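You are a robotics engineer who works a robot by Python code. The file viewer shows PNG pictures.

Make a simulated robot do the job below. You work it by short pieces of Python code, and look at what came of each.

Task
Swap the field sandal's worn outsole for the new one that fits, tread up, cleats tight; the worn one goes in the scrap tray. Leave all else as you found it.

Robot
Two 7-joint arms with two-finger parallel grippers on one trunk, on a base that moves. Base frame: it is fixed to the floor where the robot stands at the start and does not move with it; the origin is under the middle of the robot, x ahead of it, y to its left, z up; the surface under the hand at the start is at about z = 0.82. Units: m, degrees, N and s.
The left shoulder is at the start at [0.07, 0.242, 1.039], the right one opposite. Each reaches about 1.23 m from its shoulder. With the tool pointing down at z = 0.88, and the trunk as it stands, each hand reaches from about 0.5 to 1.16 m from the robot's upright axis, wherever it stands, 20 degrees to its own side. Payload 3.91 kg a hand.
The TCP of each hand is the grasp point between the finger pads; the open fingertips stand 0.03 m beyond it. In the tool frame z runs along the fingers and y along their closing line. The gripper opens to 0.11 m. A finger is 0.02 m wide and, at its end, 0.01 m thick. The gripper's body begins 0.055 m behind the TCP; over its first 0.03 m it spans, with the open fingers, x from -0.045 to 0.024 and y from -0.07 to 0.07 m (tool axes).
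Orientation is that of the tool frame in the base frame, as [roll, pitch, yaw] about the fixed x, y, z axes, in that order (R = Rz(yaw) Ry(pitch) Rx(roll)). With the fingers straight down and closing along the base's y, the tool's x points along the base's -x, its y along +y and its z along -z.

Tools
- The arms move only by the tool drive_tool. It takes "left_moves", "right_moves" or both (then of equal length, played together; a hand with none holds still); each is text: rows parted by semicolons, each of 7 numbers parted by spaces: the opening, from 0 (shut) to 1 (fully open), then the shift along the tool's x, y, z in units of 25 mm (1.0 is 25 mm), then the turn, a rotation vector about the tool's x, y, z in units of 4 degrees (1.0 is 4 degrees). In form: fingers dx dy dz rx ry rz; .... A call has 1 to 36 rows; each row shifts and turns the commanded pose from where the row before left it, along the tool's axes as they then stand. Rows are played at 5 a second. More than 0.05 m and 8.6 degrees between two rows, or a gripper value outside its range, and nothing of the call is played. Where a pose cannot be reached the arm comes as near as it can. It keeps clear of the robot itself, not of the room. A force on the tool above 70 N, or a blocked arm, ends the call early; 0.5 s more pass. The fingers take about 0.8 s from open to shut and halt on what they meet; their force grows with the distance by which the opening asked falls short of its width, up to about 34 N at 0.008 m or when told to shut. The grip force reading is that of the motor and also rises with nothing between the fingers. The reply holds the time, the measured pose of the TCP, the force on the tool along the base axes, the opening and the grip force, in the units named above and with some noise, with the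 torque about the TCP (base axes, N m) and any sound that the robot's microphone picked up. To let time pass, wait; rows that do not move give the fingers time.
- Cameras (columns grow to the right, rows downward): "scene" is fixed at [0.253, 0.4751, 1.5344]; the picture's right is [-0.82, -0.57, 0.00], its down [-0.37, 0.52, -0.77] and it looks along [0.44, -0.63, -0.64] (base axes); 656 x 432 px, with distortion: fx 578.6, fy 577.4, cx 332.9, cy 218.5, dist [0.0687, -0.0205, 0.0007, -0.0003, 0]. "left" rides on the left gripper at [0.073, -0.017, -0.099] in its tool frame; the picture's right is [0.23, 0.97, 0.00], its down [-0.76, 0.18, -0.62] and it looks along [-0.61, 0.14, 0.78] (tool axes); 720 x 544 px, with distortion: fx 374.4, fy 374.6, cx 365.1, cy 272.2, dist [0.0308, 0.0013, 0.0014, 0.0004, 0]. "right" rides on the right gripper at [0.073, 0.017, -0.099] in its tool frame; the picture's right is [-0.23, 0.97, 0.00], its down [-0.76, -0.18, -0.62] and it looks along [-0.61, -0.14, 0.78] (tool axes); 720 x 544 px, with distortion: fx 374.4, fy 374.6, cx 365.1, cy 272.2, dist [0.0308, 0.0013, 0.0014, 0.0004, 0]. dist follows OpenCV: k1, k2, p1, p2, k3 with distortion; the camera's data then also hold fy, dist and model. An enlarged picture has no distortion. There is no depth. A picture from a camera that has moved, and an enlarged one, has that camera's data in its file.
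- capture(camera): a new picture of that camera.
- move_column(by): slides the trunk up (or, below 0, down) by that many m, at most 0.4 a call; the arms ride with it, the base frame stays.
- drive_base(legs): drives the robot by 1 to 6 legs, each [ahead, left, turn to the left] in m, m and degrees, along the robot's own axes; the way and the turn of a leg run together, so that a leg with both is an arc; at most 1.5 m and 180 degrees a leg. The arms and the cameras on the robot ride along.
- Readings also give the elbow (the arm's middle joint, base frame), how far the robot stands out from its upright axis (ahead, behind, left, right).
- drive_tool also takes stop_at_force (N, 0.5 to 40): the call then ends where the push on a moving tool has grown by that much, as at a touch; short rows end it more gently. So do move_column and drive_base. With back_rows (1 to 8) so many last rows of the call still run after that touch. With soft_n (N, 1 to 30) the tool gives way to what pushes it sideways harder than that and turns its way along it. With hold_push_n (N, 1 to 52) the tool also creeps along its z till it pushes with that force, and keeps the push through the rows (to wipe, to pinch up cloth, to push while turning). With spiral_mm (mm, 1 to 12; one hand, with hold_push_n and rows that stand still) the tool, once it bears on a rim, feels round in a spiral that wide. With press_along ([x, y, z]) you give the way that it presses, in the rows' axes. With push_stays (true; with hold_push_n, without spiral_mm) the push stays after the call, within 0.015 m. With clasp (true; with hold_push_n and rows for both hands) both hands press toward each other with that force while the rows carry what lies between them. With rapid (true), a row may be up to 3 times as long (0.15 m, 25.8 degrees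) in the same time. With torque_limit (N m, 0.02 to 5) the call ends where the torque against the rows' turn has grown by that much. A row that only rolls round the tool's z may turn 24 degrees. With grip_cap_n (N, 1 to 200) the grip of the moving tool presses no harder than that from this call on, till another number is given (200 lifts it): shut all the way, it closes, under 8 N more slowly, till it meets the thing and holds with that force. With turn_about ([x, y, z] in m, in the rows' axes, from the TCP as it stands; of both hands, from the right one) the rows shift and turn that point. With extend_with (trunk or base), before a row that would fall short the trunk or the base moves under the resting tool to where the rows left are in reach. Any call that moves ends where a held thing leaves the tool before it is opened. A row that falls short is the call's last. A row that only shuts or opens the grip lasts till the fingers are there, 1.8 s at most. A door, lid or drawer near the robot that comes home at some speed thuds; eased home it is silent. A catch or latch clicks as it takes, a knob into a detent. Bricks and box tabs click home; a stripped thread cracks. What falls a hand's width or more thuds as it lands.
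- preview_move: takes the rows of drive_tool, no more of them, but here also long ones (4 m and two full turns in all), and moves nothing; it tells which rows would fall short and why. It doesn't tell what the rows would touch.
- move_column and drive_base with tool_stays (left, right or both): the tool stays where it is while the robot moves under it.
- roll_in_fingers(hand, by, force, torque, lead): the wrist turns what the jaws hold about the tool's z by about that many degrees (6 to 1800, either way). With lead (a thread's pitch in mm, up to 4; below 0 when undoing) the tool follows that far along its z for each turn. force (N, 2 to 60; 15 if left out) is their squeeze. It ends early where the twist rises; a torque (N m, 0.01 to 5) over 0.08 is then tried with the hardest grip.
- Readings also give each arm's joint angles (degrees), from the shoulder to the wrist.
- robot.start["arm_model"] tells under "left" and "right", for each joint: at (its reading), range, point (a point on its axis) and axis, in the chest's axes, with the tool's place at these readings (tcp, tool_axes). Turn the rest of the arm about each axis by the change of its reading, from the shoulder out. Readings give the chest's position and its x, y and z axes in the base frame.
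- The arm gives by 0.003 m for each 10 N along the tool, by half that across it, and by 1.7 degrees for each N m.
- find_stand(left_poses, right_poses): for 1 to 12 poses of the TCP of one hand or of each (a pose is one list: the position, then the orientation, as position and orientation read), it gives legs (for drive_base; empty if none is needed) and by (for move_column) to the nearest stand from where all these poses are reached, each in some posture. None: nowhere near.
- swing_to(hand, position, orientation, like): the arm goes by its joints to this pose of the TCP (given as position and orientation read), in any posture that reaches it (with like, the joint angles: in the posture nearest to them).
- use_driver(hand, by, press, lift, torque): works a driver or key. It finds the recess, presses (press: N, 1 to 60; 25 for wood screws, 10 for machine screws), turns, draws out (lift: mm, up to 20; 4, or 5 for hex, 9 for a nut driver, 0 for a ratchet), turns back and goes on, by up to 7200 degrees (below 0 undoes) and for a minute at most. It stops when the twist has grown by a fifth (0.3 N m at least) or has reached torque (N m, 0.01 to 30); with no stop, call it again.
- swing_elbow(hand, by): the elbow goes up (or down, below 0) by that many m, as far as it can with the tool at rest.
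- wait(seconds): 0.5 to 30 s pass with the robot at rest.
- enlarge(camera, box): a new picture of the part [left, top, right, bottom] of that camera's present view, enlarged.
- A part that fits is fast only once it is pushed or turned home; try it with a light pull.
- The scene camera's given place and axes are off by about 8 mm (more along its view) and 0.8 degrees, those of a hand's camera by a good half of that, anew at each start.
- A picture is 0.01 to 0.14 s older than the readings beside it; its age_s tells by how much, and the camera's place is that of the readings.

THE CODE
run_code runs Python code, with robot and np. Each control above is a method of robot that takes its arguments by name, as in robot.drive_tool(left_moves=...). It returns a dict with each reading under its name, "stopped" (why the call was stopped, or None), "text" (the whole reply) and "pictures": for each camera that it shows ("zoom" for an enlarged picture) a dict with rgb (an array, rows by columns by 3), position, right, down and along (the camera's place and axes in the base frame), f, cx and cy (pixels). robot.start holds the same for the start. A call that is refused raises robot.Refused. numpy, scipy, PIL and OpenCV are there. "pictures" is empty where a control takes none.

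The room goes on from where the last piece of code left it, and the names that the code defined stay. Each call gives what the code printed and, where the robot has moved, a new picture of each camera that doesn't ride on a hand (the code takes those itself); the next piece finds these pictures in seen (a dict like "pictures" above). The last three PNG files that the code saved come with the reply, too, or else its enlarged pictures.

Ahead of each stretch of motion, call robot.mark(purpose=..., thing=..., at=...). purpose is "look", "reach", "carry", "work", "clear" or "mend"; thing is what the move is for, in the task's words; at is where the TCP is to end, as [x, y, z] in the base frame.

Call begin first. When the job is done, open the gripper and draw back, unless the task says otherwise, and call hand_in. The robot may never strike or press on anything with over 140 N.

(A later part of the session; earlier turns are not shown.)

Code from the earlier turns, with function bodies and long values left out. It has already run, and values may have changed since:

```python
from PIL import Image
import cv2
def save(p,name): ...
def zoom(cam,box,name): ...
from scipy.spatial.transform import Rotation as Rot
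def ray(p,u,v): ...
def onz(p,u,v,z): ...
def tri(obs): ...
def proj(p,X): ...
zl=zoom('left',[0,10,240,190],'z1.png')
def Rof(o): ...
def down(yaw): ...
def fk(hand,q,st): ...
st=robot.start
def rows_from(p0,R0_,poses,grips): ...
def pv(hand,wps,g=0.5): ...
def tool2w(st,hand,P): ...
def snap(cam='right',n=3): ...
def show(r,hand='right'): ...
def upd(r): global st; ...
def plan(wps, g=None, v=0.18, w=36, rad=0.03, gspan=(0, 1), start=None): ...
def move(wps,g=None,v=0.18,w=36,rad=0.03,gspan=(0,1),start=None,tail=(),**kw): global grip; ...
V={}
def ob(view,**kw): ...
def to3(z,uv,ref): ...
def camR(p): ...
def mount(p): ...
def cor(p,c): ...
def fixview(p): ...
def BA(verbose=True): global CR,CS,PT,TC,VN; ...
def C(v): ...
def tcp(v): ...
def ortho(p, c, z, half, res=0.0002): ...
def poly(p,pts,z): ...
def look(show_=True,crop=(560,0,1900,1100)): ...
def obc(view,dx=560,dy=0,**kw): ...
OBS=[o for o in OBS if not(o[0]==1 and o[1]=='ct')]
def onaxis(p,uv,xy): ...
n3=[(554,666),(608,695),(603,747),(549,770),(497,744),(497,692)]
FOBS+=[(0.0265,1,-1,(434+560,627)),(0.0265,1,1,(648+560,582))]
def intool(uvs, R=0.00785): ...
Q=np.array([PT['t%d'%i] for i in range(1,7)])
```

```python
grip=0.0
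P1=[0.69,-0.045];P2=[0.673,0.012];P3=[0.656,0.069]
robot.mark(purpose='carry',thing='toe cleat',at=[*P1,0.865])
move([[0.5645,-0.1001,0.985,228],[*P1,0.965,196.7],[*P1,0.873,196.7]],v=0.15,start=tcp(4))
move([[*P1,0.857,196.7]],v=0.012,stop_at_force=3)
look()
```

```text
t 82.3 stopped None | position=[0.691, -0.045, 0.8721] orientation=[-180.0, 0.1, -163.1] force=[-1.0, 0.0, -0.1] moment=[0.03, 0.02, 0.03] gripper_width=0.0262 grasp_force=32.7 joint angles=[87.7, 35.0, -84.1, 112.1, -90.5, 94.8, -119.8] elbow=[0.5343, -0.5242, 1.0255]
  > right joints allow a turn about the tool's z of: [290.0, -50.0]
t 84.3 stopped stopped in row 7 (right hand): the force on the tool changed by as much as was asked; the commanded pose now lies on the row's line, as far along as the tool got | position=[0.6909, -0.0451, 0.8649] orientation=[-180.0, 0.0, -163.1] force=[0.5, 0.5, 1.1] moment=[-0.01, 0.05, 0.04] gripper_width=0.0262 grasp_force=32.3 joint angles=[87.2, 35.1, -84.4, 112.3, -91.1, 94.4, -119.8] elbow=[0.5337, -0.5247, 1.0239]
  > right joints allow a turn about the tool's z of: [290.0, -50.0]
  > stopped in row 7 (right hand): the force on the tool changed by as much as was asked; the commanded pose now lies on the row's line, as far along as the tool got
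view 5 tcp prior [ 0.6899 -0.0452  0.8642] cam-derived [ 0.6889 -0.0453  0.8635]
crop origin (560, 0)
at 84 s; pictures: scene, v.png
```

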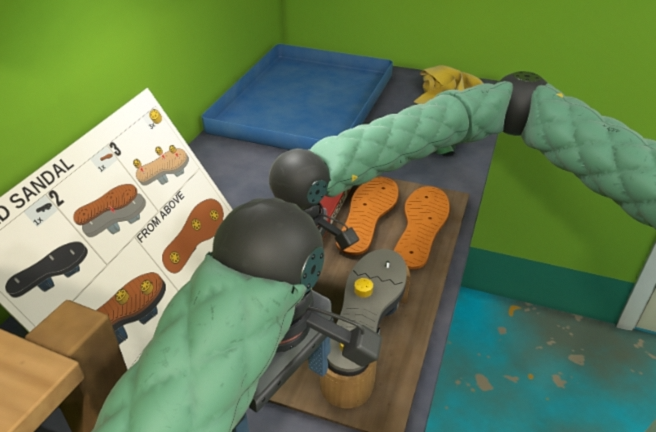

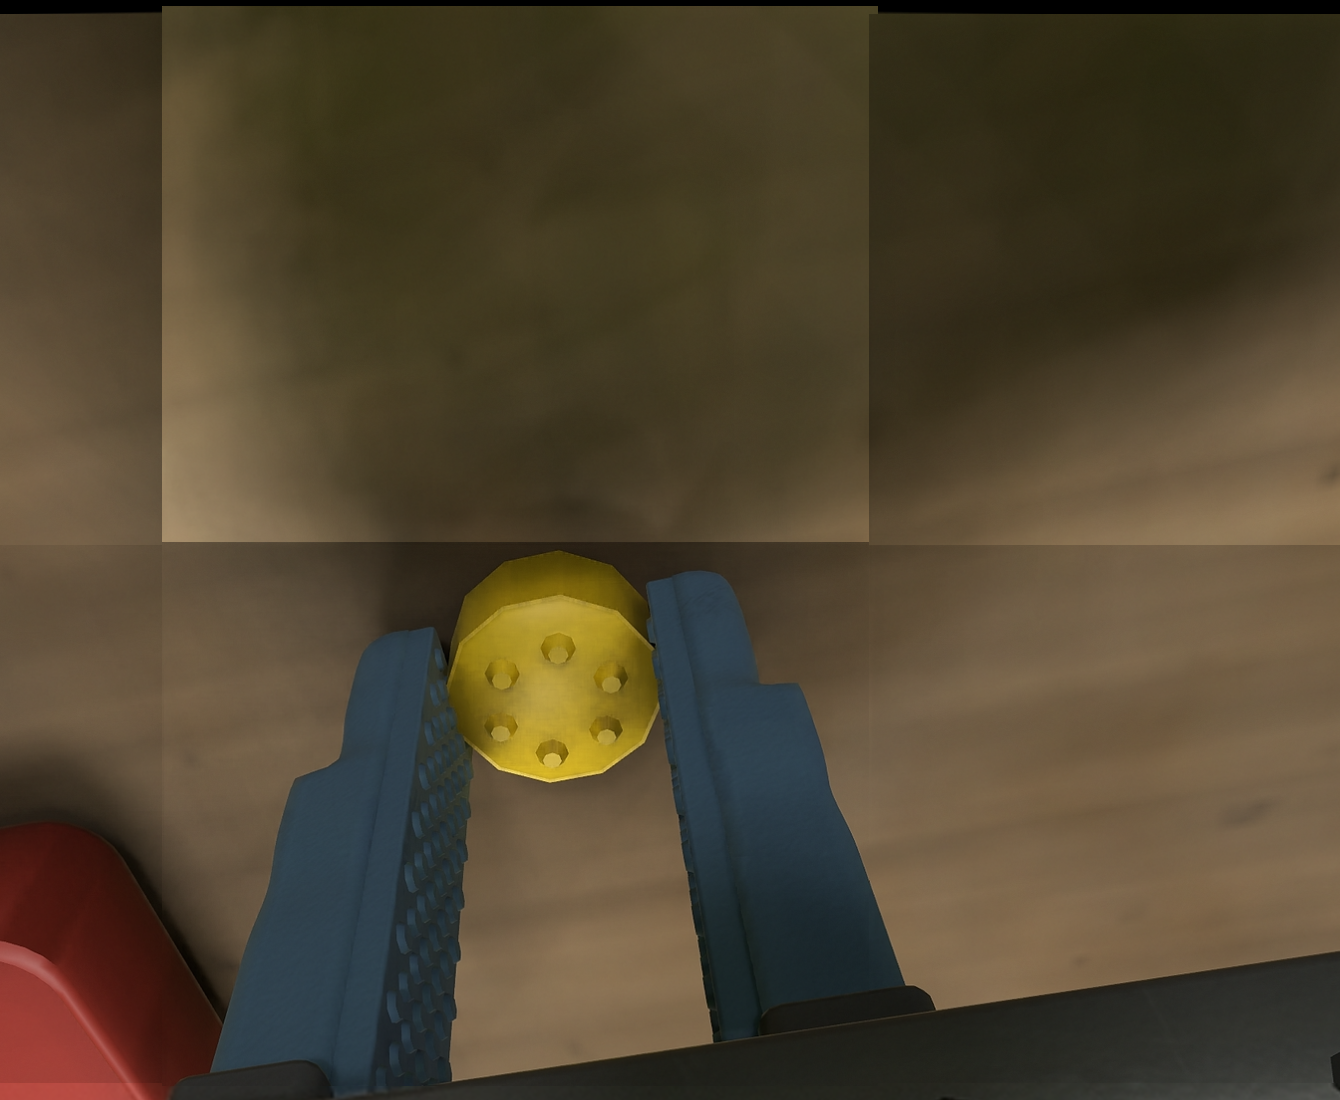

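```python
PL={1:(np.array([0.6903,-0.0451,0.8643]),196.9)}
for tgt,tilt in (([0.43,0.255,1.06],0),([0.42,0.26,1.07],0),([0.41,0.25,1.06],10),([0.40,0.25,1.07],15),([0.40,0.25,1.05],15)):
    R=Rot.from_euler('y',tilt,degrees=True)*down(150)
    rows=rows_from(st['left_position'],Rof(st['left_orientation']),[(tgt,R)],[1])
    print(tgt,tilt,R.apply([0,0,1]),robot.preview_move(left_moves='; '.join(rows))['text'])
print(onz(zl,156,357,0.92))
# heel stud predicted from the matching sole's hole pattern
c=lambda p:complex(p[0],p[1])
u=(c(PT['cm'])-c(PT['ct']))/(c(PT['Am'])-c(PT['At'])); print(abs(u),np.degrees(np.angle(u)),c(PT['cm'])+u/abs(u)*(c(PT['Ah'])-c(PT['Am'])))
```

```text
[0.43, 0.255, 1.06] 0 [ 0.  0. -1.] every row is in reach
[0.42, 0.26, 1.07] 0 [ 0.  0. -1.] every row is in reach
[0.41, 0.25, 1.06] 10 [-0.1736  0.     -0.9848] every row is in reach
[0.4, 0.25, 1.07] 15 [-0.2588  0.     -0.9659] every row is in reach
[0.4, 0.25, 1.05] 15 [-0.2588  0.     -0.9659] every row is in reach
[0.5243 0.0651 0.92  ]
1.0064766783696226 0.8697507082651684 (0.5214342270767109+0.06477658246360929j)
at 84 s; pictures: scene
```

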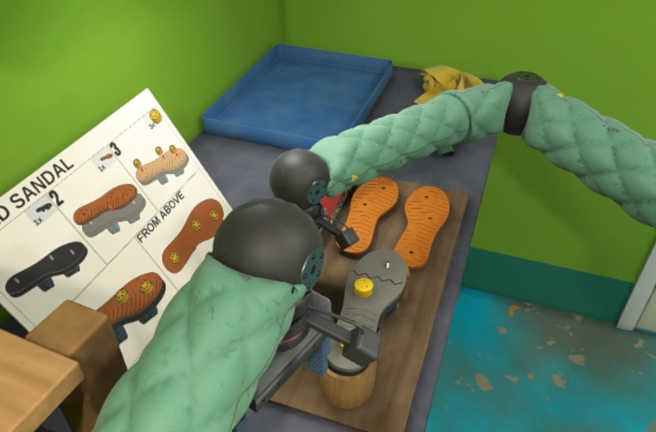

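```python
def opn(g): return ['%.3f 0 0 0 0 0 0'%g]
robot.mark(purpose='clear',thing='toe cleat',at=[0.6903,-0.0451,0.8645])
grip=0.36; upd(robot.drive_tool(right_moves=opn(grip)[0]))
robot.mark(purpose='reach',thing='middle cleat',at=[0.5646,-0.0328,0.963])
rows,_=plan([[0.6903,-0.0451,0.975,192],[0.5646,-0.0328,0.985,151.6],[0.5646,-0.0328,0.963,151.6]],v=0.15,rad=0.04,start=(PL[1][0],down(196.9)))
n=len(rows); pl=np.array(st['left_position']); Rl=Rof(st['left_orientation']); Rt=Rot.from_euler('y',5,degrees=True)*down(150)
ss=[(lambda a:3*a*a-2*a**3)((i+1)/n) for i in range(n)]
lrows=rows_from(pl,Rl,[(pl+s*(np.array([0.41,0.25,1.06])-pl),Rl*Rot.from_rotvec(s*(Rl.inv()*Rt).as_rotvec())) for s in ss],[1]*n)
r=upd(robot.drive_tool(right_moves='; '.join(rows),left_moves='; '.join(lrows))); show(r,'left')
look(crop=(300,0,1900,1100)); save(robot.capture(camera='left')['pictures']['left'],'l.png')
```

```text
t 84.8 stopped None | position=[0.6898, -0.046, 0.8637] orientation=[-179.9, 0.0, -163.1] force=[0.5, -0.6, -0.1] moment=[0.01, 0.01, 0.04] gripper_width=0.0401 grasp_force=0.1 joint angles=[87.2, 35.1, -84.4, 112.4, -91.1, 94.4, -119.8] elbow=[0.5337, -0.5247, 1.0239]
  > right joints allow a turn about the tool's z of: [290.0, -50.0]
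t 88.5 stopped None | position=[0.5647, -0.034, 0.9628] orientation=[180.0, -0.1, 151.5] force=[-1.1, -0.5, 0.7] moment=[-0.01, -0.03, -0.03] gripper_width=0.0401 grasp_force=0.1 joint angles=[95.2, 36.0, -80.9, 125.9, -79.9, 97.1, -60.7] elbow=[0.5282, -0.5323, 1.0866]
  > left joints allow a turn about the tool's z of: [230.0, -120.0]
  > right joints allow a turn about the tool's z of: [240.0, -110.0]
t 88.5 stopped None | position=[0.4082, 0.2484, 1.0613] orientation=[-177.2, -4.2, 150.2] force=[0.6, -0.5, 0.4] moment=[-0.01, -0.01, -0.04] gripper_width=0.1099 grasp_force=0.1 joint angles=[96.4, 63.7, -61.7, 142.5, 124.5, -107.8, 55.9] elbow=[0.3363, 0.7122, 1.0901]
  > left joints allow a turn about the tool's z of: [230.0, -120.0]
  > right joints allow a turn about the tool's z of: [240.0, -110.0]
view 6 tcp prior [ 0.5648 -0.0342  0.963 ] cam-derived [ 0.5648 -0.0344  0.9632]
crop origin (300, 0)
at 89 s; pictures: scene, v.png, l.png
```

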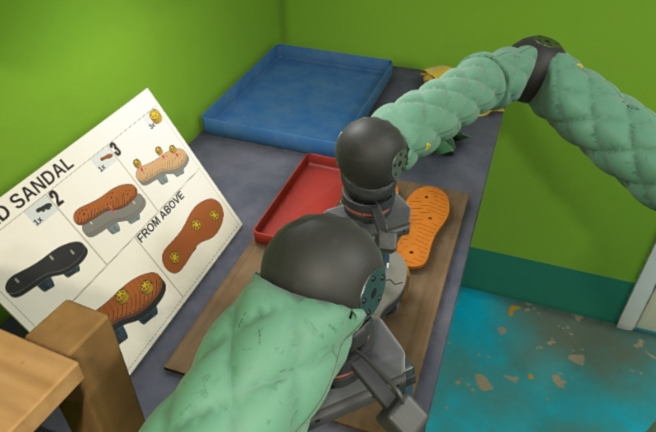

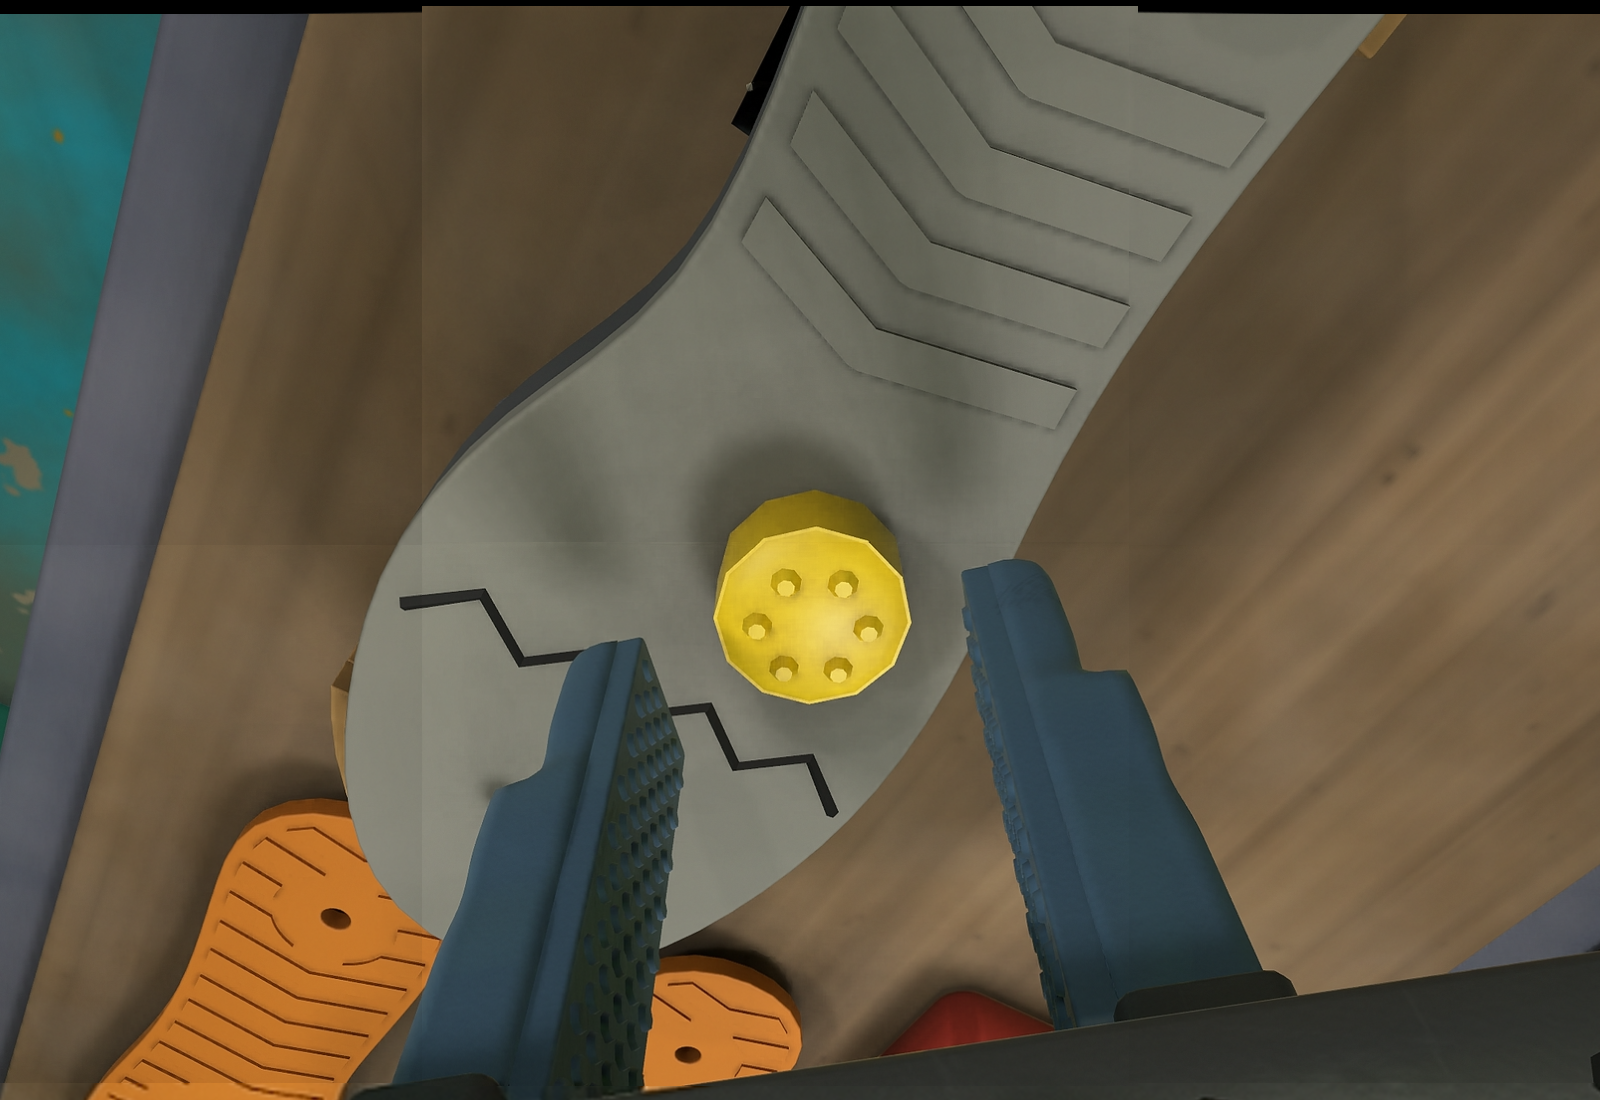

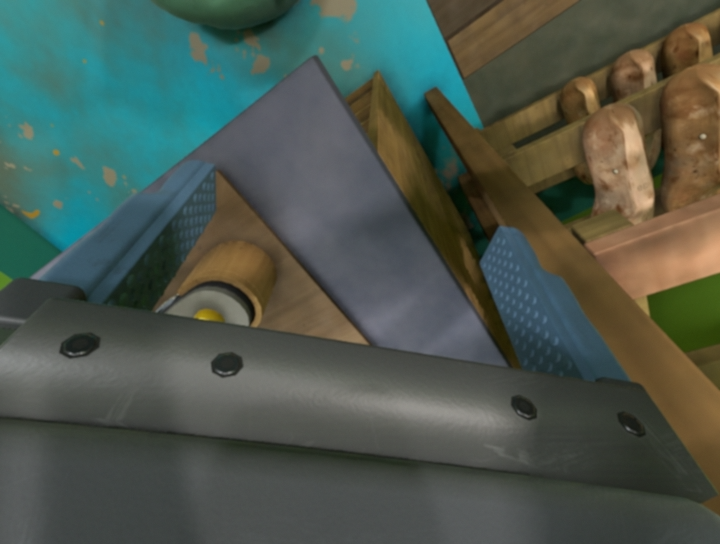

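```python
PL[1]=(np.array([0.690,-0.0454,0.8641]),196.9)
obc(6,dx=300,k1=(485,588),k2=(520,667),k5=(711,703),k6=(734,770),k7=(812,754),m6=(786,588),m1=(844,590),m2=(870,633),m3=(838,675),m4=(783,674),m5=(756,631),Bh=(335.5,918.5),Ah=(688,1054.5))
ob(1,m1=(1632,168)); obc(4,m1=(926,923)); obc(3,m1=(812,22))
OBS=[o for o in OBS if not(o[0]==1 and o[1]=='co')]
BA(['ct','cm','Ah'])
cm=np.mean([PT['m%d'%i] for i in range(1,7)],0); print(cm)
assert np.linalg.norm(cm[:2]-[0.5646,-0.0328])<0.002
robot.mark(purpose='reach',thing='middle cleat',at=[cm[0],cm[1],0.9395])
move([[cm[0],cm[1],0.9395,151.6]],g=0.33,v=0.06,start=tcp(6))
robot.mark(purpose='work',thing='middle cleat',at=[cm[0],cm[1],0.95])
r=upd(robot.roll_in_fingers(hand='right',by=-1440,force=22,torque=0.8,lead=-1.5))
look()
```

```text
CR [-0.0029 -0.0019 -0.0016  0.0011  0.0026 -0.0011] [0.0003 0.0005 0.0007 0.0029 0.0021 0.0015] 
CS [ 0.0004 -0.0004 -0.0099  0.0066 -0.0124 -0.0148] fing [-0.0003  0.0007  0.    ] cost 47.434021611995426
Ah [ 0.6825 -0.1837  0.8431] [0.0011 0.0009 0.0016]
cm [ 0.5646 -0.0331  0.9205] [0.0006 0.0005 0.0015]
ct [ 0.564  -0.1     0.9204] [0.0005 0.0005 0.0011]
view 3 [-0.0005  0.0003 -0.0003 -0.0008  0.0005  0.001 ] tcp [ 0.5652 -0.0999  0.9428]
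view 4 [ 0.0004  0.0002  0.0002 -0.0004  0.0002 -0.    ] tcp [ 0.5644 -0.0997  0.9519]
view 6 [ 0.0008 -0.0004  0.     -0.0001 -0.0005 -0.0004] tcp [ 0.565  -0.0335  0.9627]
res (2, 'k2', (1032, 391)) [1.0696 1.7371]
res (3, 'k2', (1024, 455)) [-0.8882 -1.8976]
res (3, 'k7', (1441, 381)) [-1.4435  1.4703]
res (0.046, -1, -1, (964, 755)) [0.698 1.92 ]
[ 0.5646 -0.0333  0.9239]
t 89.7 stopped None | position=[0.5626, -0.0332, 0.94] orientation=[-179.9, -0.1, 151.5] force=[0.4, 0.0, 0.4] moment=[-0.03, -0.02, -0.01] gripper_width=0.0371 grasp_force=0.1 joint angles=[93.6, 36.1, -81.9, 126.6, -82.0, 96.3, -60.4] elbow=[0.528, -0.5317, 1.0705]
  > right joints allow a turn about the tool's z of: [230.0, -110.0]
t 150.0 stopped it has come off its thread and is still held | position=[0.5645, -0.0334, 0.9497] orientation=[180.0, -0.4, -118.9] force=[0.5, 0.0, 0.3] moment=[-0.02, 0.01, -0.02] gripper_width=0.0264 grasp_force=19.9 joint angles=[89.4, 35.2, -76.3, 126.1, -82.8, 101.3, -149.5] elbow=[0.5348, -0.5253, 1.0422]
  > fingers rolled: -1170.0
  > strokes: 8
  > stopped: it has come off its thread and is still held
view 7 tcp prior [ 0.5647 -0.034   0.95  ] cam-derived [ 0.5648 -0.0346  0.9503]
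crop origin (560, 0)
at 150 s; pictures: scene, v.png
```

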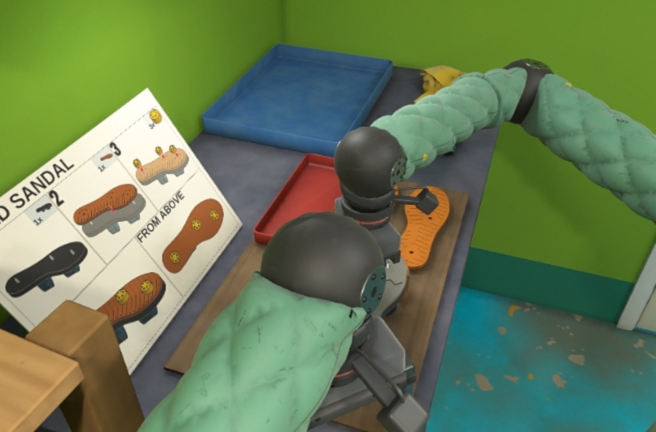

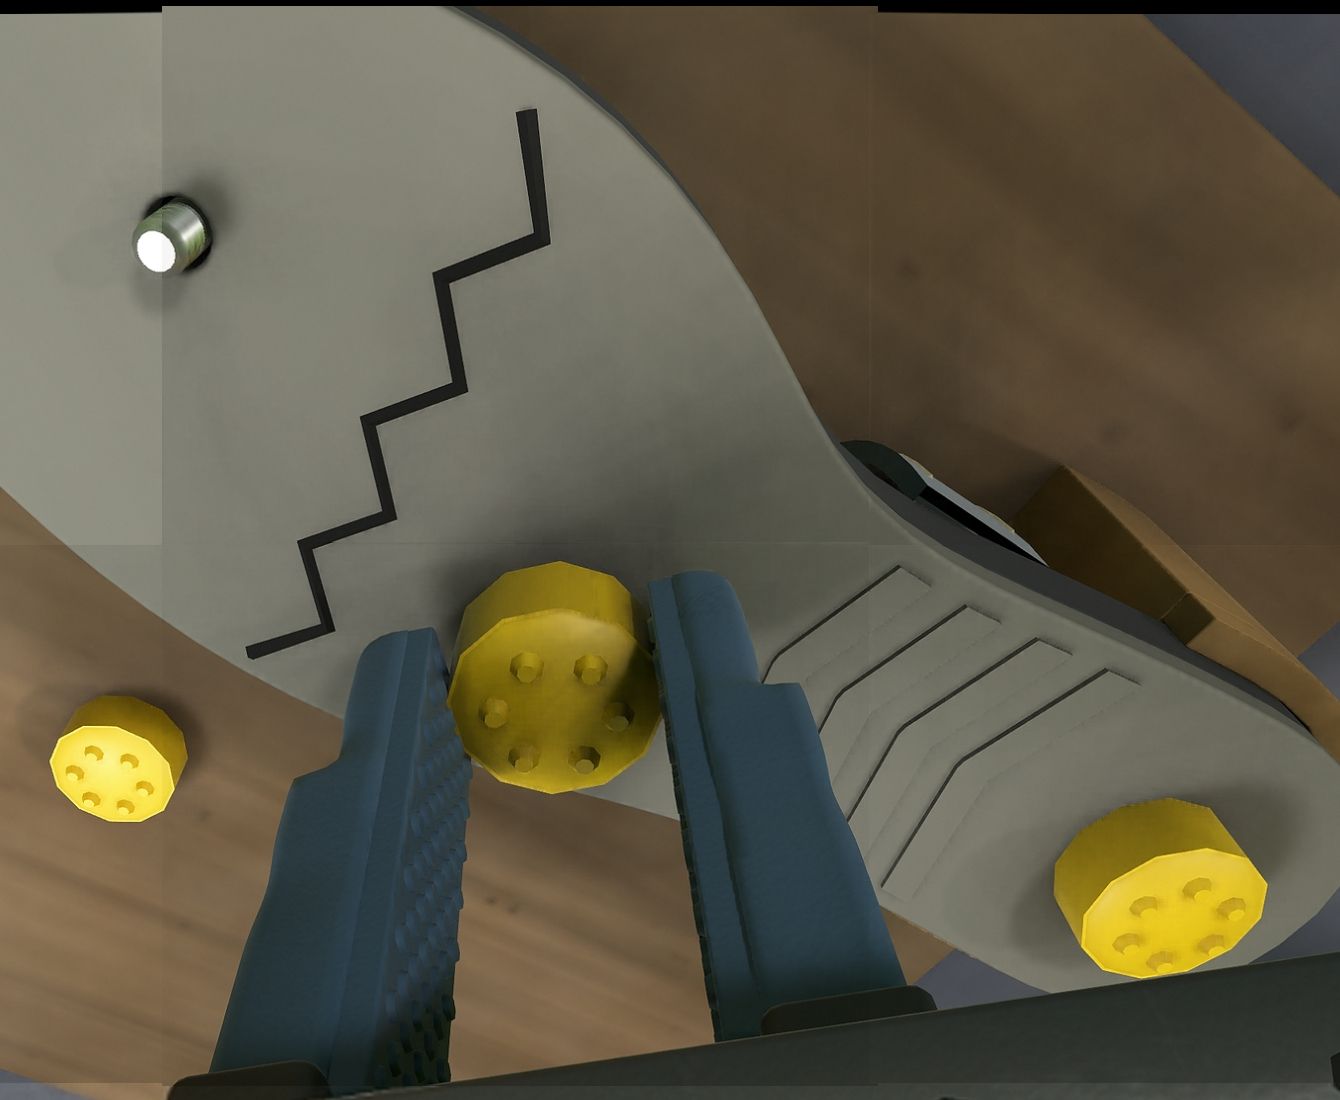

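```python
obc(7,k1=(551,243),k2=(432,272),k3=(468,391),k4=(359,417),k5=(397,518),k6=(297,541),k7=(335,631))
BA(['ct','cm'])
x=poly(C(7),[(u+560,v) for u,v in [(1207,848),(1247,857),(1267,885),(1260,920),(1231,953),(1187,974),(1141,978),(1102,967),(1082,941),(1086,907),(1116,876),(1160,854)]],PT['ct'][2]); ch=x[:2]
intool([(526,674),(590,676),(621,723),(585,766),(523,764),(494,719)])
assert np.linalg.norm(ch-[0.522,0.0648])<0.004
grip=0.0
robot.mark(purpose='carry',thing='middle cleat',at=[*P2,0.863])
move([[0.5646,-0.0335,0.985,236],[*P2,0.965,196.7],[*P2,0.870,196.7]],v=0.15,start=tcp(7))
r=move([[*P2,0.857,196.7]],v=0.012,stop_at_force=3,start=(np.array([*P2,0.870]),down(196.7)))
assert r['stopped'] and abs(r['right_position'][2]-0.863)<0.003
a=r['right_position']
robot.mark(purpose='clear',thing='middle cleat',at=[*P2,0.863])
grip=0.36; r=upd(robot.drive_tool(right_moves=opn(grip)[0])); PL[2]=((np.array(a)+r['right_position'])/2,r['right_orientation'][2]%360)
robot.mark(purpose='reach',thing='heel cleat',at=[*ch,0.963])
move([[*PL[2][0][:2],0.975,192],[*ch,0.985,151.6],[*ch,0.963,151.6]],v=0.15,rad=0.04,start=(PL[2][0],Rof(r['right_orientation'])))
look(crop=(300,0,1900,1100))
```

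```text
CR [-0.003  -0.0019 -0.0015  0.0012  0.0029 -0.0013] [0.0003 0.0005 0.0007 0.0029 0.0021 0.0015] 
CS [ 0.0007 -0.0004 -0.0098  0.0065 -0.0127 -0.015 ] fing [-0.0003  0.0007  0.    ] cost 48.84735429784364
cm [ 0.5644 -0.0332  0.9205] [0.0006 0.0005 0.0014]
ct [ 0.5639 -0.1001  0.9204] [0.0005 0.0004 0.0011]
view 4 [ 0.0004  0.0001  0.0001 -0.0004  0.0002 -0.    ] tcp [ 0.5643 -0.0998  0.9519]
view 6 [ 0.0006 -0.0005 -0.0001 -0.0001 -0.0006 -0.0004] tcp [ 0.5648 -0.0335  0.9628]
view 7 [-0.0002  0.0004  0.0005 -0.0002 -0.     -0.    ] tcp [ 0.5653 -0.0336  0.9499]
res (2, 'k2', (1032, 391)) [1.0522 1.9166]
res (3, 'k7', (1441, 381)) [-1.3709  1.4967]
res (0.046, -1, -1, (964, 755)) [0.7215 1.9038]
centre [0.5225 0.0641] R 0.014045855436047677 vertex angle 14.676198221780064 rms 0.0003109957956978415
0.014 [0.0022 0.0004 0.014 ] 0.007556989515665694
0.015 [0.0016 0.0003 0.015 ] 0.0076238887225529815
0.016 [0.0009 0.0002 0.016 ] 0.00769078792944028
0.017 [0.0002 0.0001 0.017 ] 0.007757687136327576
t 152.9 stopped None | position=[0.6735, 0.0118, 0.87] orientation=[179.7, -0.2, -163.3] force=[-0.9, 0.5, -0.2] moment=[0.04, 0.04, 0.01] gripper_width=0.0262 grasp_force=32.6 joint angles=[89.9, 29.8, -87.0, 111.8, -89.3, 92.5, -114.9] elbow=[0.5598, -0.479, 1.042]
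  > right joints allow a turn about the tool's z of: [280.0, -50.0]
t 154.6 stopped stopped in row 6 (right hand): the force on the tool changed by as much as was asked; the commanded pose now lies on the row's line, as far along as the tool got | position=[0.6725, 0.0124, 0.8633] orientation=[179.7, -0.2, -163.2] force=[-0.2, 0.1, 2.4] moment=[-0.02, -0.02, 0.01] gripper_width=0.0262 grasp_force=32.8 joint angles=[89.5, 29.7, -87.3, 111.6, -89.8, 92.2, -114.9] elbow=[0.5597, -0.4787, 1.0381]
  > right joints allow a turn about the tool's z of: [280.0, -50.0]
  > stopped in row 6 (right hand): the force on the tool changed by as much as was asked; the commanded pose now lies on the row's line, as far along as the tool got
t 155.4 stopped None | position=[0.672, 0.0123, 0.8631] orientation=[179.8, -0.3, -163.2] force=[0.4, 1.2, 0.1] moment=[0.0, 0.03, 0.0] gripper_width=0.0402 grasp_force=0.1 joint angles=[89.4, 29.7, -87.3, 111.7, -89.8, 92.2, -114.8] elbow=[0.5597, -0.4787, 1.0381]
  > right joints allow a turn about the tool's z of: [280.0, -50.0]
t 158.3 stopped None | position=[0.5222, 0.0637, 0.9602] orientation=[179.9, 0.4, 151.7] force=[-0.2, -0.3, 0.3] moment=[0.02, 0.0, -0.01] gripper_width=0.0402 grasp_force=0.1 joint angles=[98.6, 24.6, -84.2, 124.9, -78.9, 93.4, -50.7] elbow=[0.5726, -0.4337, 1.1213]
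  > right joints allow a turn about the tool's z of: [280.0, -120.0]
view 8 tcp prior [0.5225 0.0643 0.9604] cam-derived [0.5227 0.0649 0.9607]
crop origin (300, 0)
at 158 s; pictures: scene, v.png
```

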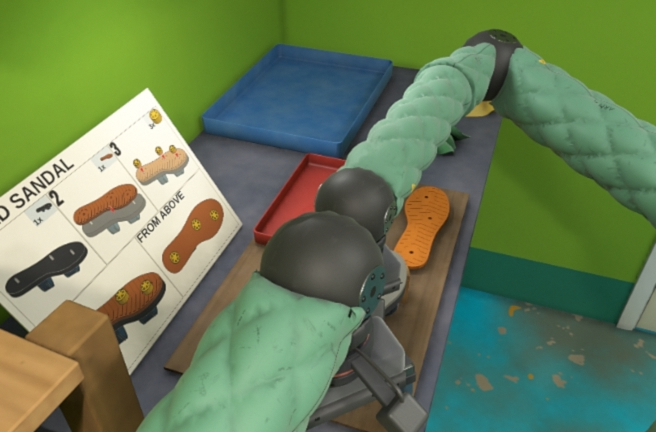

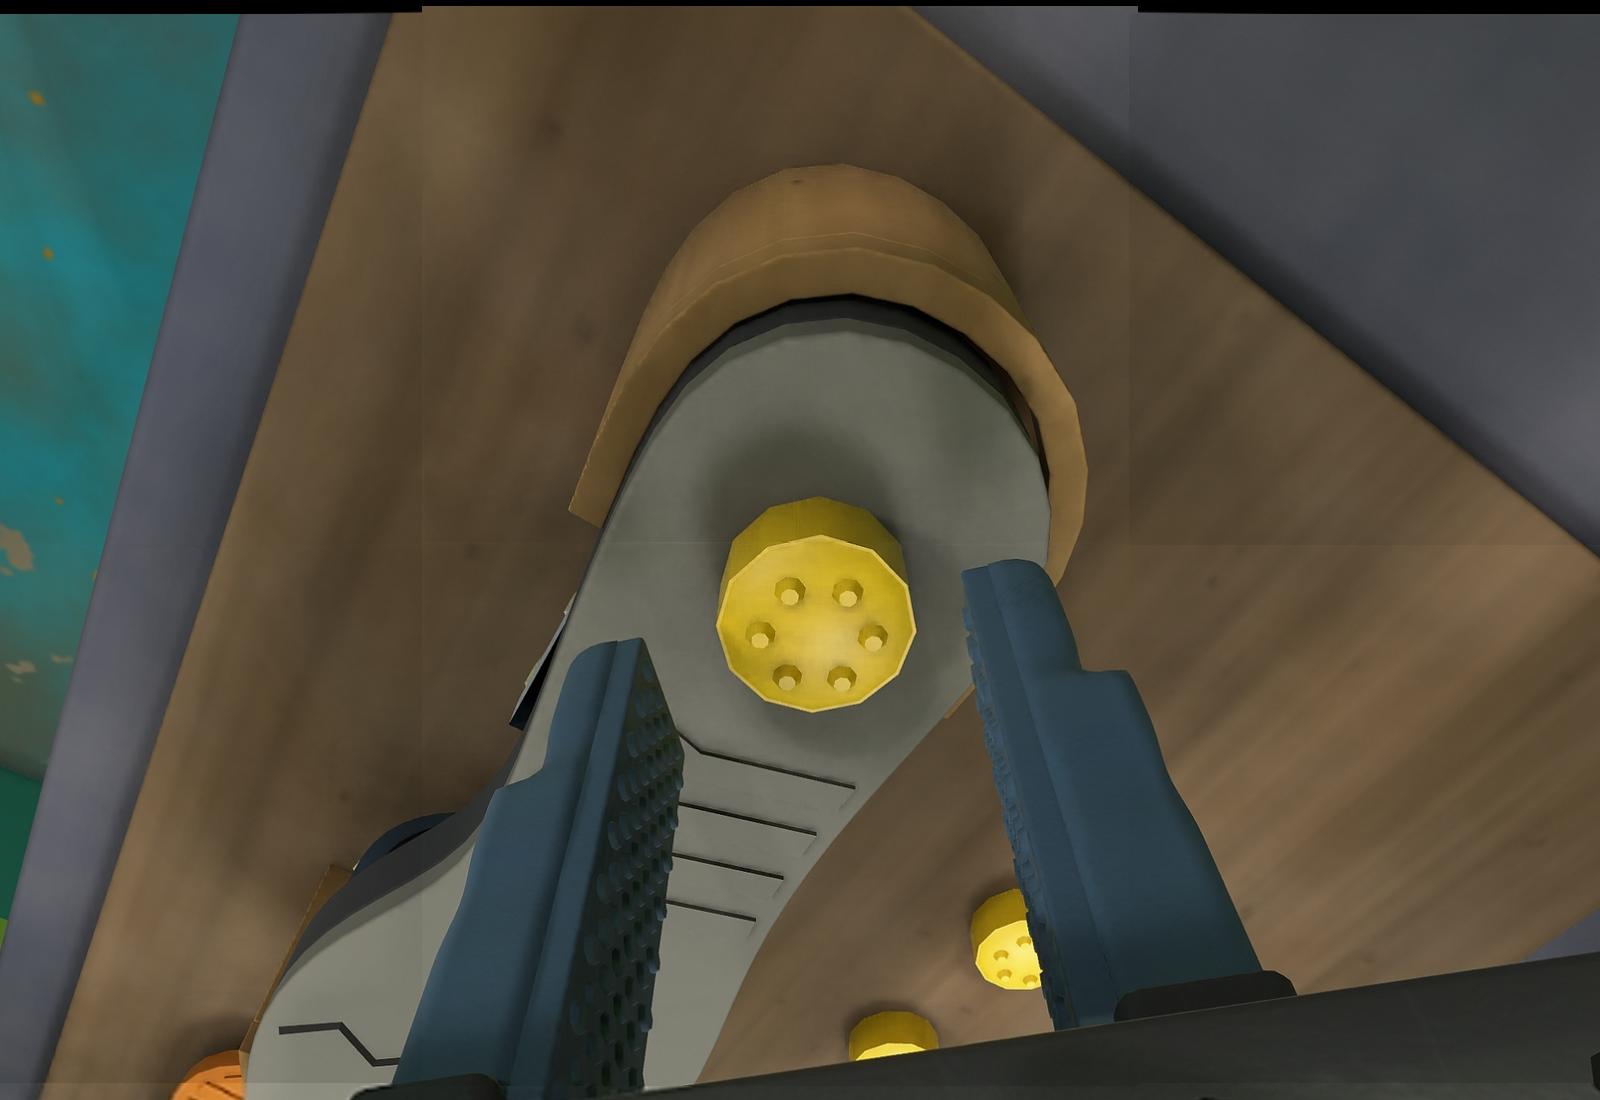

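```python
def nubs(view,pre,uvs,z,dx=560):
    Q=np.array([onz(C(view),u+dx,v,z) for u,v in uvs]); m=Q.mean(0)
    a=np.degrees(np.arctan2(Q[:,1]-m[1],Q[:,0]-m[0])); print(pre,'centre',m,'R',np.linalg.norm(Q-m,axis=1).mean(),'ang',np.degrees(np.angle(np.exp(6j*np.radians(a)).sum()))/6)
    if pre:
        for ai,(u,v) in zip(a,uvs): ob(view,**{pre+str(int(np.round((106-ai)/60))%6+1):(u+dx,v)})
    return m
nubs(7,'h',[(1146,912),(1202,895),(1238,914),(1218,951),(1165,967),(1130,948)],0.924)
nubs(8,'h',[(790,597),(848,599),(874,643),(842,685),(787,683),(760,640)],0.924,300)
obc(6,dx=300,g4=(1265,118),g3=(1192,215),g2=(1130,306),g1=(1077,389)); obc(8,dx=300,g4=(855,788),g3=(816,834),g2=(783,878),g1=(755,920),cf=(331,865),k1=(344,1024)); obc(7,g4=(883,887)); obc(4,g1=(988,969),g2=(1046,980))
BA(['ct','cm'])
ch=np.mean([PT['h%d'%i] for i in range(1,7)],0); print(ch)
assert np.linalg.norm(ch-[0.5225,0.0641,0.924])<0.002
robot.mark(purpose='reach',thing='heel cleat',at=[ch[0],ch[1],0.9398])
move([[ch[0],ch[1],0.9398,151.6]],g=0.33,v=0.06,start=tcp(8))
robot.mark(purpose='work',thing='heel cleat',at=[ch[0],ch[1],0.95])
r=upd(robot.roll_in_fingers(hand='right',by=-1440,force=22,torque=0.8,lead=-1.5))
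look(crop=(300,0,1900,1100))
```

```text
h centre [0.5225 0.0639 0.924 ] R 0.007890447446464778 ang -13.421107097377131
h centre [0.5227 0.0647 0.924 ] R 0.007783140251289312 ang -13.255835805205331
CR [-0.0031 -0.0016 -0.0014  0.0036  0.0036 -0.0009] [0.0003 0.0005 0.0007 0.0023 0.0021 0.0015] 
CS [ 0.0009 -0.0024 -0.0059  0.0041 -0.0124 -0.0147] fing [-0.0003  0.0007  0.    ] cost 115.54185501009705
cm [ 0.5644 -0.0332  0.921 ] [0.0006 0.0005 0.0014]
ct [ 0.5637 -0.0998  0.9209] [0.0004 0.0004 0.001 ]
view 6 [ 0.0003 -0.0003  0.0017 -0.0012 -0.0014  0.0054] tcp [ 0.5656 -0.0348  0.9616]
view 7 [-0.0002  0.0008  0.     -0.0004  0.0012 -0.0009] tcp [ 0.5651 -0.0335  0.9505]
view 8 [ 0.0003 -0.0004 -0.003  -0.0003 -0.0006 -0.0012] tcp [0.5209 0.0659 0.9625]
res (2, 'k2', (1032, 391)) [1.1734 1.6454]
res (3, 'k1', (939, 366)) [-0.9156 -2.5155]
res (3, 'k2', (1024, 455)) [-0.8055 -1.9974]
res (3, 'k7', (1441, 381)) [-1.2262  1.785 ]
res (4, 'm5', (1446, 870)) [-0.7261  2.561 ]
res (4, 'g1', (1548, 969)) [ 3.5289 -5.5948]
res (4, 'g2', (1606, 980)) [ 1.6598 -3.9899]
res (6, 'k7', (1112, 754)) [ 2.4045 -0.38  ]
res (6, 'm1', (1144, 590)) [-1.5406 -1.8308]
res (6, 'g4', (1565, 118)) [0.0874 2.1843]
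res (6, 'g1', (1377, 389)) [0.5365 2.4455]
res (7, 'g4', (1443, 887)) [2.0083 0.1738]
res (0.046, -1, -1, (964, 755)) [0.7112 1.9182]
[0.5223 0.0653 0.9235]
t 159.4 stopped None | position=[0.5231, 0.0634, 0.9378] orientation=[-180.0, -0.1, 151.8] force=[0.1, 0.3, 0.2] moment=[0.0, -0.02, 0.02] gripper_width=0.0372 grasp_force=0.1 joint angles=[97.0, 24.9, -85.3, 125.2, -80.9, 92.5, -51.0] elbow=[0.5714, -0.4351, 1.1044]
  > right joints allow a turn about the tool's z of: [280.0, -120.0]
t 224.7 stopped it has come off its thread and is still held | position=[0.5233, 0.0654, 0.9485] orientation=[179.7, 0.1, -107.8] force=[1.2, -0.5, -0.4] moment=[-0.02, 0.0, -0.02] gripper_width=0.0267 grasp_force=19.5 joint angles=[91.6, 23.9, -79.0, 124.9, -82.4, 98.4, -150.5] elbow=[0.5784, -0.4261, 1.0656]
  > fingers rolled: -1180.0
  > strokes: 8
  > stopped: it has come off its thread and is still held
view 9 tcp prior [0.5227 0.0652 0.9486] cam-derived [0.522  0.065  0.9487]
crop origin (300, 0)
at 225 s; pictures: scene, v.png
```

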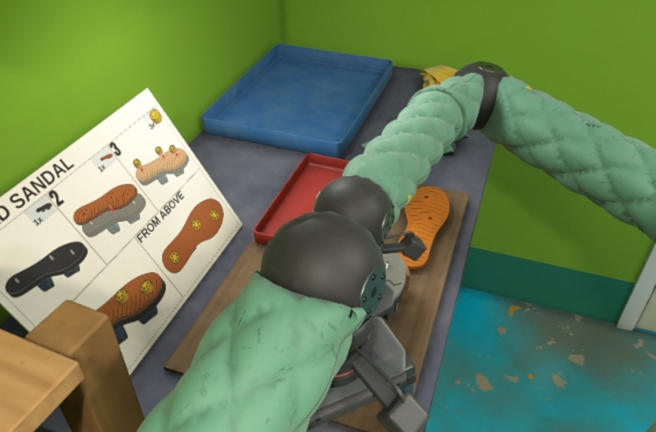

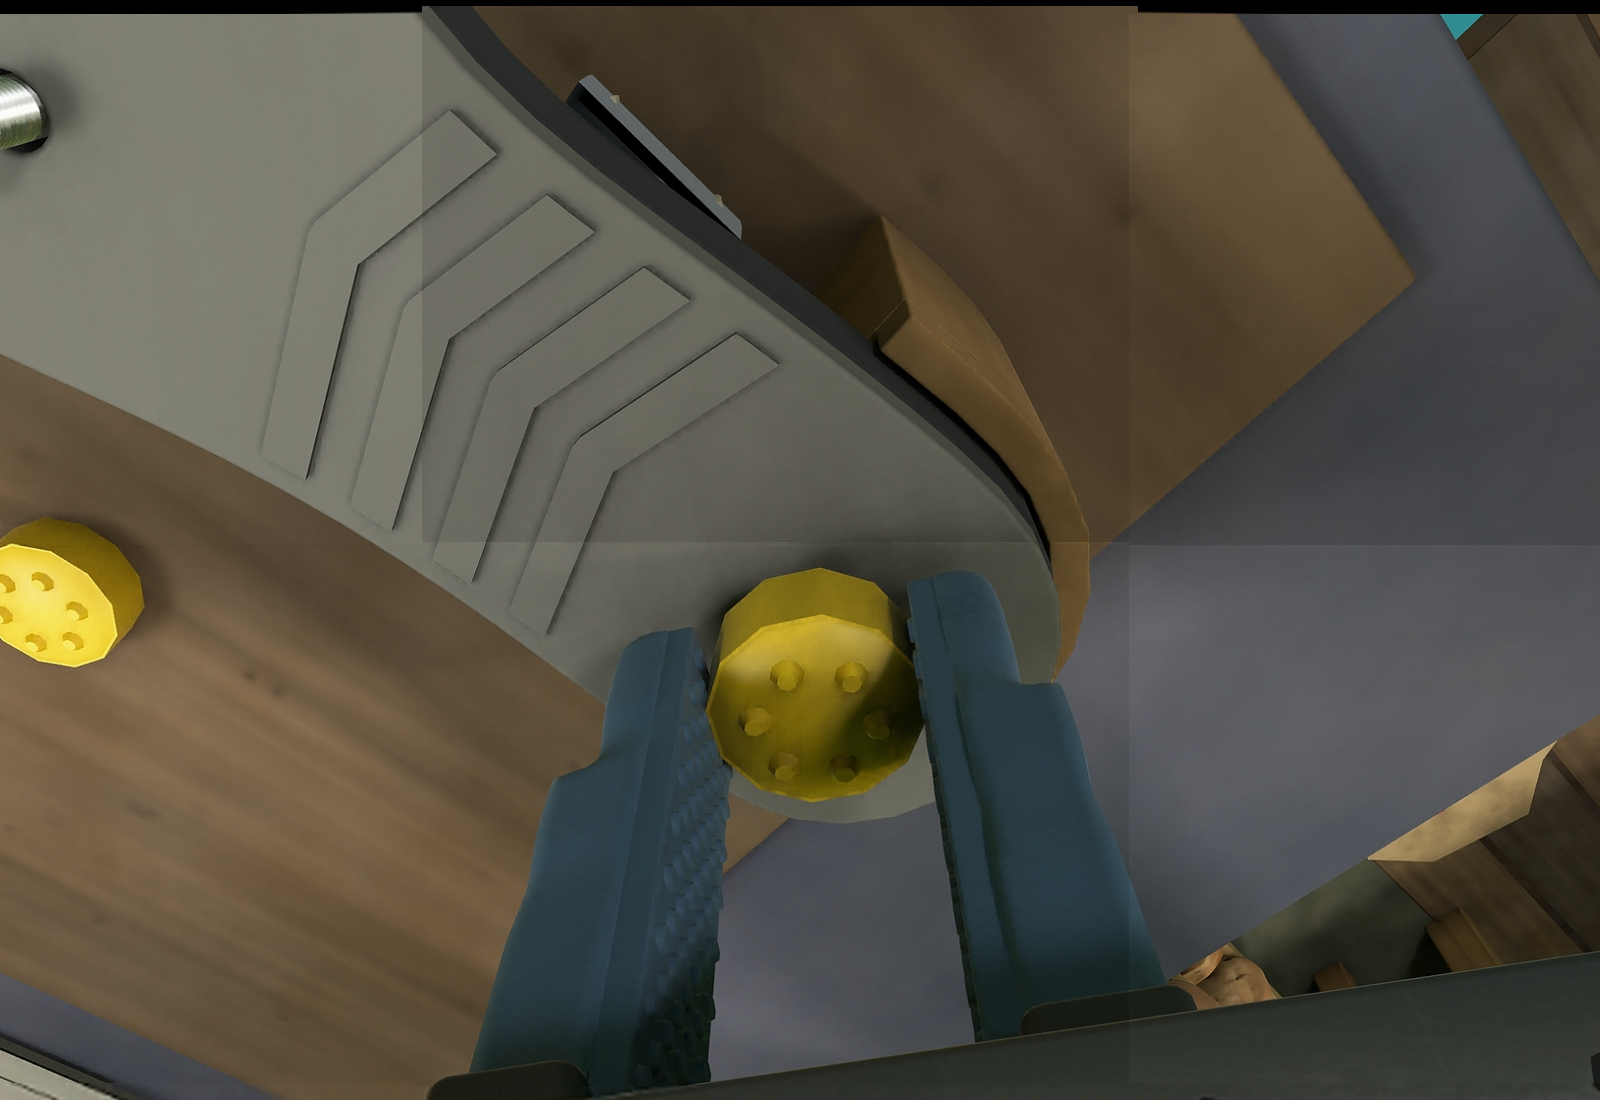

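```python
OBS=[o for o in OBS if not(o[0] in (4,7) and o[1][0]=='g')]
obc(9,dx=300,g1=(306,479),g2=(392,530),g3=(472,583),g4=(547,635),e1=(497,154),e2=(595,232),e3=(690,300),e4=(779,365),hf=(881,215),ho=(912,316))
obc(6,dx=300,e1=(767,197),e2=(814,90)); obc(7,e1=(931,586),e2=(1000,623),e3=(1071,655),e4=(1139,686),hf=(1063,464),ho=(1214,618)); obc(4,e1=(1188,777),e2=(1252,794),e3=(1318,810),hf=(1253,579))
BA(['ct','cm','g1','g4','e1','e4','hf','ho','cf'])
ch=np.mean([PT['h%d'%i] for i in range(1,7)],0);cm=np.mean([PT['m%d'%i] for i in range(1,7)],0);ct=np.mean([PT['t%d'%i] for i in range(1,7)],0); print(ct,cm,ch)
intool([(527,682),(591,684),(620,731),(586,775),(524,772),(493,728)])
def ortho2(p,c,z,ang,hx,hy,res=0.0002):
    # top-down picture whose right is the direction ang
    a=np.radians(ang); ex=np.array([np.cos(a),np.sin(a)]); ey=np.array([-np.sin(a),np.cos(a)])
    U,W=np.meshgrid(np.arange(-hx,hx,res),-np.arange(-hy,hy,res)); XY=np.array(c[:2])+U.reshape(-1,1)*ex+W.reshape(-1,1)*ey
    uv=proj(p,np.c_[XY,np.full(len(XY),z)]).astype(np.float32)
    im=cv2.remap(p['rgb'],uv[:,0].reshape(U.shape),uv[:,1].reshape(U.shape),cv2.INTER_LINEAR)
    for u in np.arange(-hx,hx,0.01):
        for w in np.arange(-hy,hy,0.01): cv2.circle(im,(int(round((u+hx)/res)),int(round((w+hy)/res))),2 if abs(u)<1e-6 or abs(w)<1e-6 else 1,(255,255,255),-1)
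    return im
c0=np.array([0.5483,-0.022])
Image.fromarray(np.vstack([ortho2(C(v),c0,0.9077,106.6,0.14,0.05) for v in (6,7)])).save('a.png')
Image.fromarray(np.hstack([cv2.resize(V[4]['rgb'][340:460,1050:1200],None,fx=5,fy=5,interpolation=cv2.INTER_CUBIC),cv2.resize(V[9]['rgb'][170:290,900:1050],None,fx=5,fy=5,interpolation=cv2.INTER_CUBIC)])).save('b.png')
```

```text
CR [-0.0028 -0.002  -0.0019  0.0007  0.0015 -0.0014] [0.0003 0.0005 0.0007 0.0021 0.0018 0.0014] 
CS [-0.     -0.0005 -0.0098  0.0065 -0.0119 -0.0153] fing [-0.0003  0.0008  0.    ] cost 79.45800640476558
cf [ 0.5296 -0.1142  0.8299] [0.0004 0.0005 0.0012]
cm [ 0.5643 -0.033   0.9209] [0.0006 0.0004 0.0014]
ct [ 0.5638 -0.0998  0.9208] [0.0004 0.0004 0.001 ]
e1 [ 0.5224 -0.0037  0.9093] [0.0004 0.0004 0.0009]
e4 [0.5078 0.0301 0.9099] [0.0004 0.0005 0.001 ]
g1 [0.5668 0.0117 0.9084] [0.0005 0.0004 0.001 ]
g4 [0.5551 0.0452 0.9078] [0.0005 0.0005 0.001 ]
hf [0.4929 0.037  0.8342] [0.0005 0.0006 0.0013]
ho [0.4929 0.0371 0.8964] [0.0005 0.0006 0.0013]
view 7 [-0.0002  0.001   0.0002  0.0007  0.002  -0.0008] tcp [ 0.5652 -0.0334  0.9504]
view 8 [-0.0001 -0.0002 -0.0008  0.0001 -0.0008 -0.0002] tcp [0.5218 0.0646 0.9609]
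view 9 [-0.0007 -0.0016  0.0005 -0.0011 -0.0017  0.0001] tcp [0.523  0.064  0.9473]
res (2, 'k2', (1032, 391)) [1.0925 1.9377]
res (3, 'k1', (939, 366)) [-1.1568 -1.7022]
res (7, 'ho', (1774, 618)) [ 1.4184 -4.9348]
res (9, 'hf', (1181, 215)) [-1.6655  1.2339]
res (9, 'ho', (1212, 316)) [-1.658   1.8555]
res (0.046, -1, -1, (964, 755)) [0.695  1.9495]
[ 0.5636 -0.0998  0.9245] [ 0.5644 -0.0332  0.9242] [0.5222 0.0648 0.9241]
0.014 [0.001  0.0002 0.014 ] 0.007660676398252819
0.015 [0.0003 0.0001 0.015 ] 0.007728338900965452
0.016 [-0.0003 -0.      0.016 ] 0.007796001403678089
0.017 [-0.001  -0.0002  0.017 ] 0.007863663906390728
at 225 s; pictures: a.png, b.png
```

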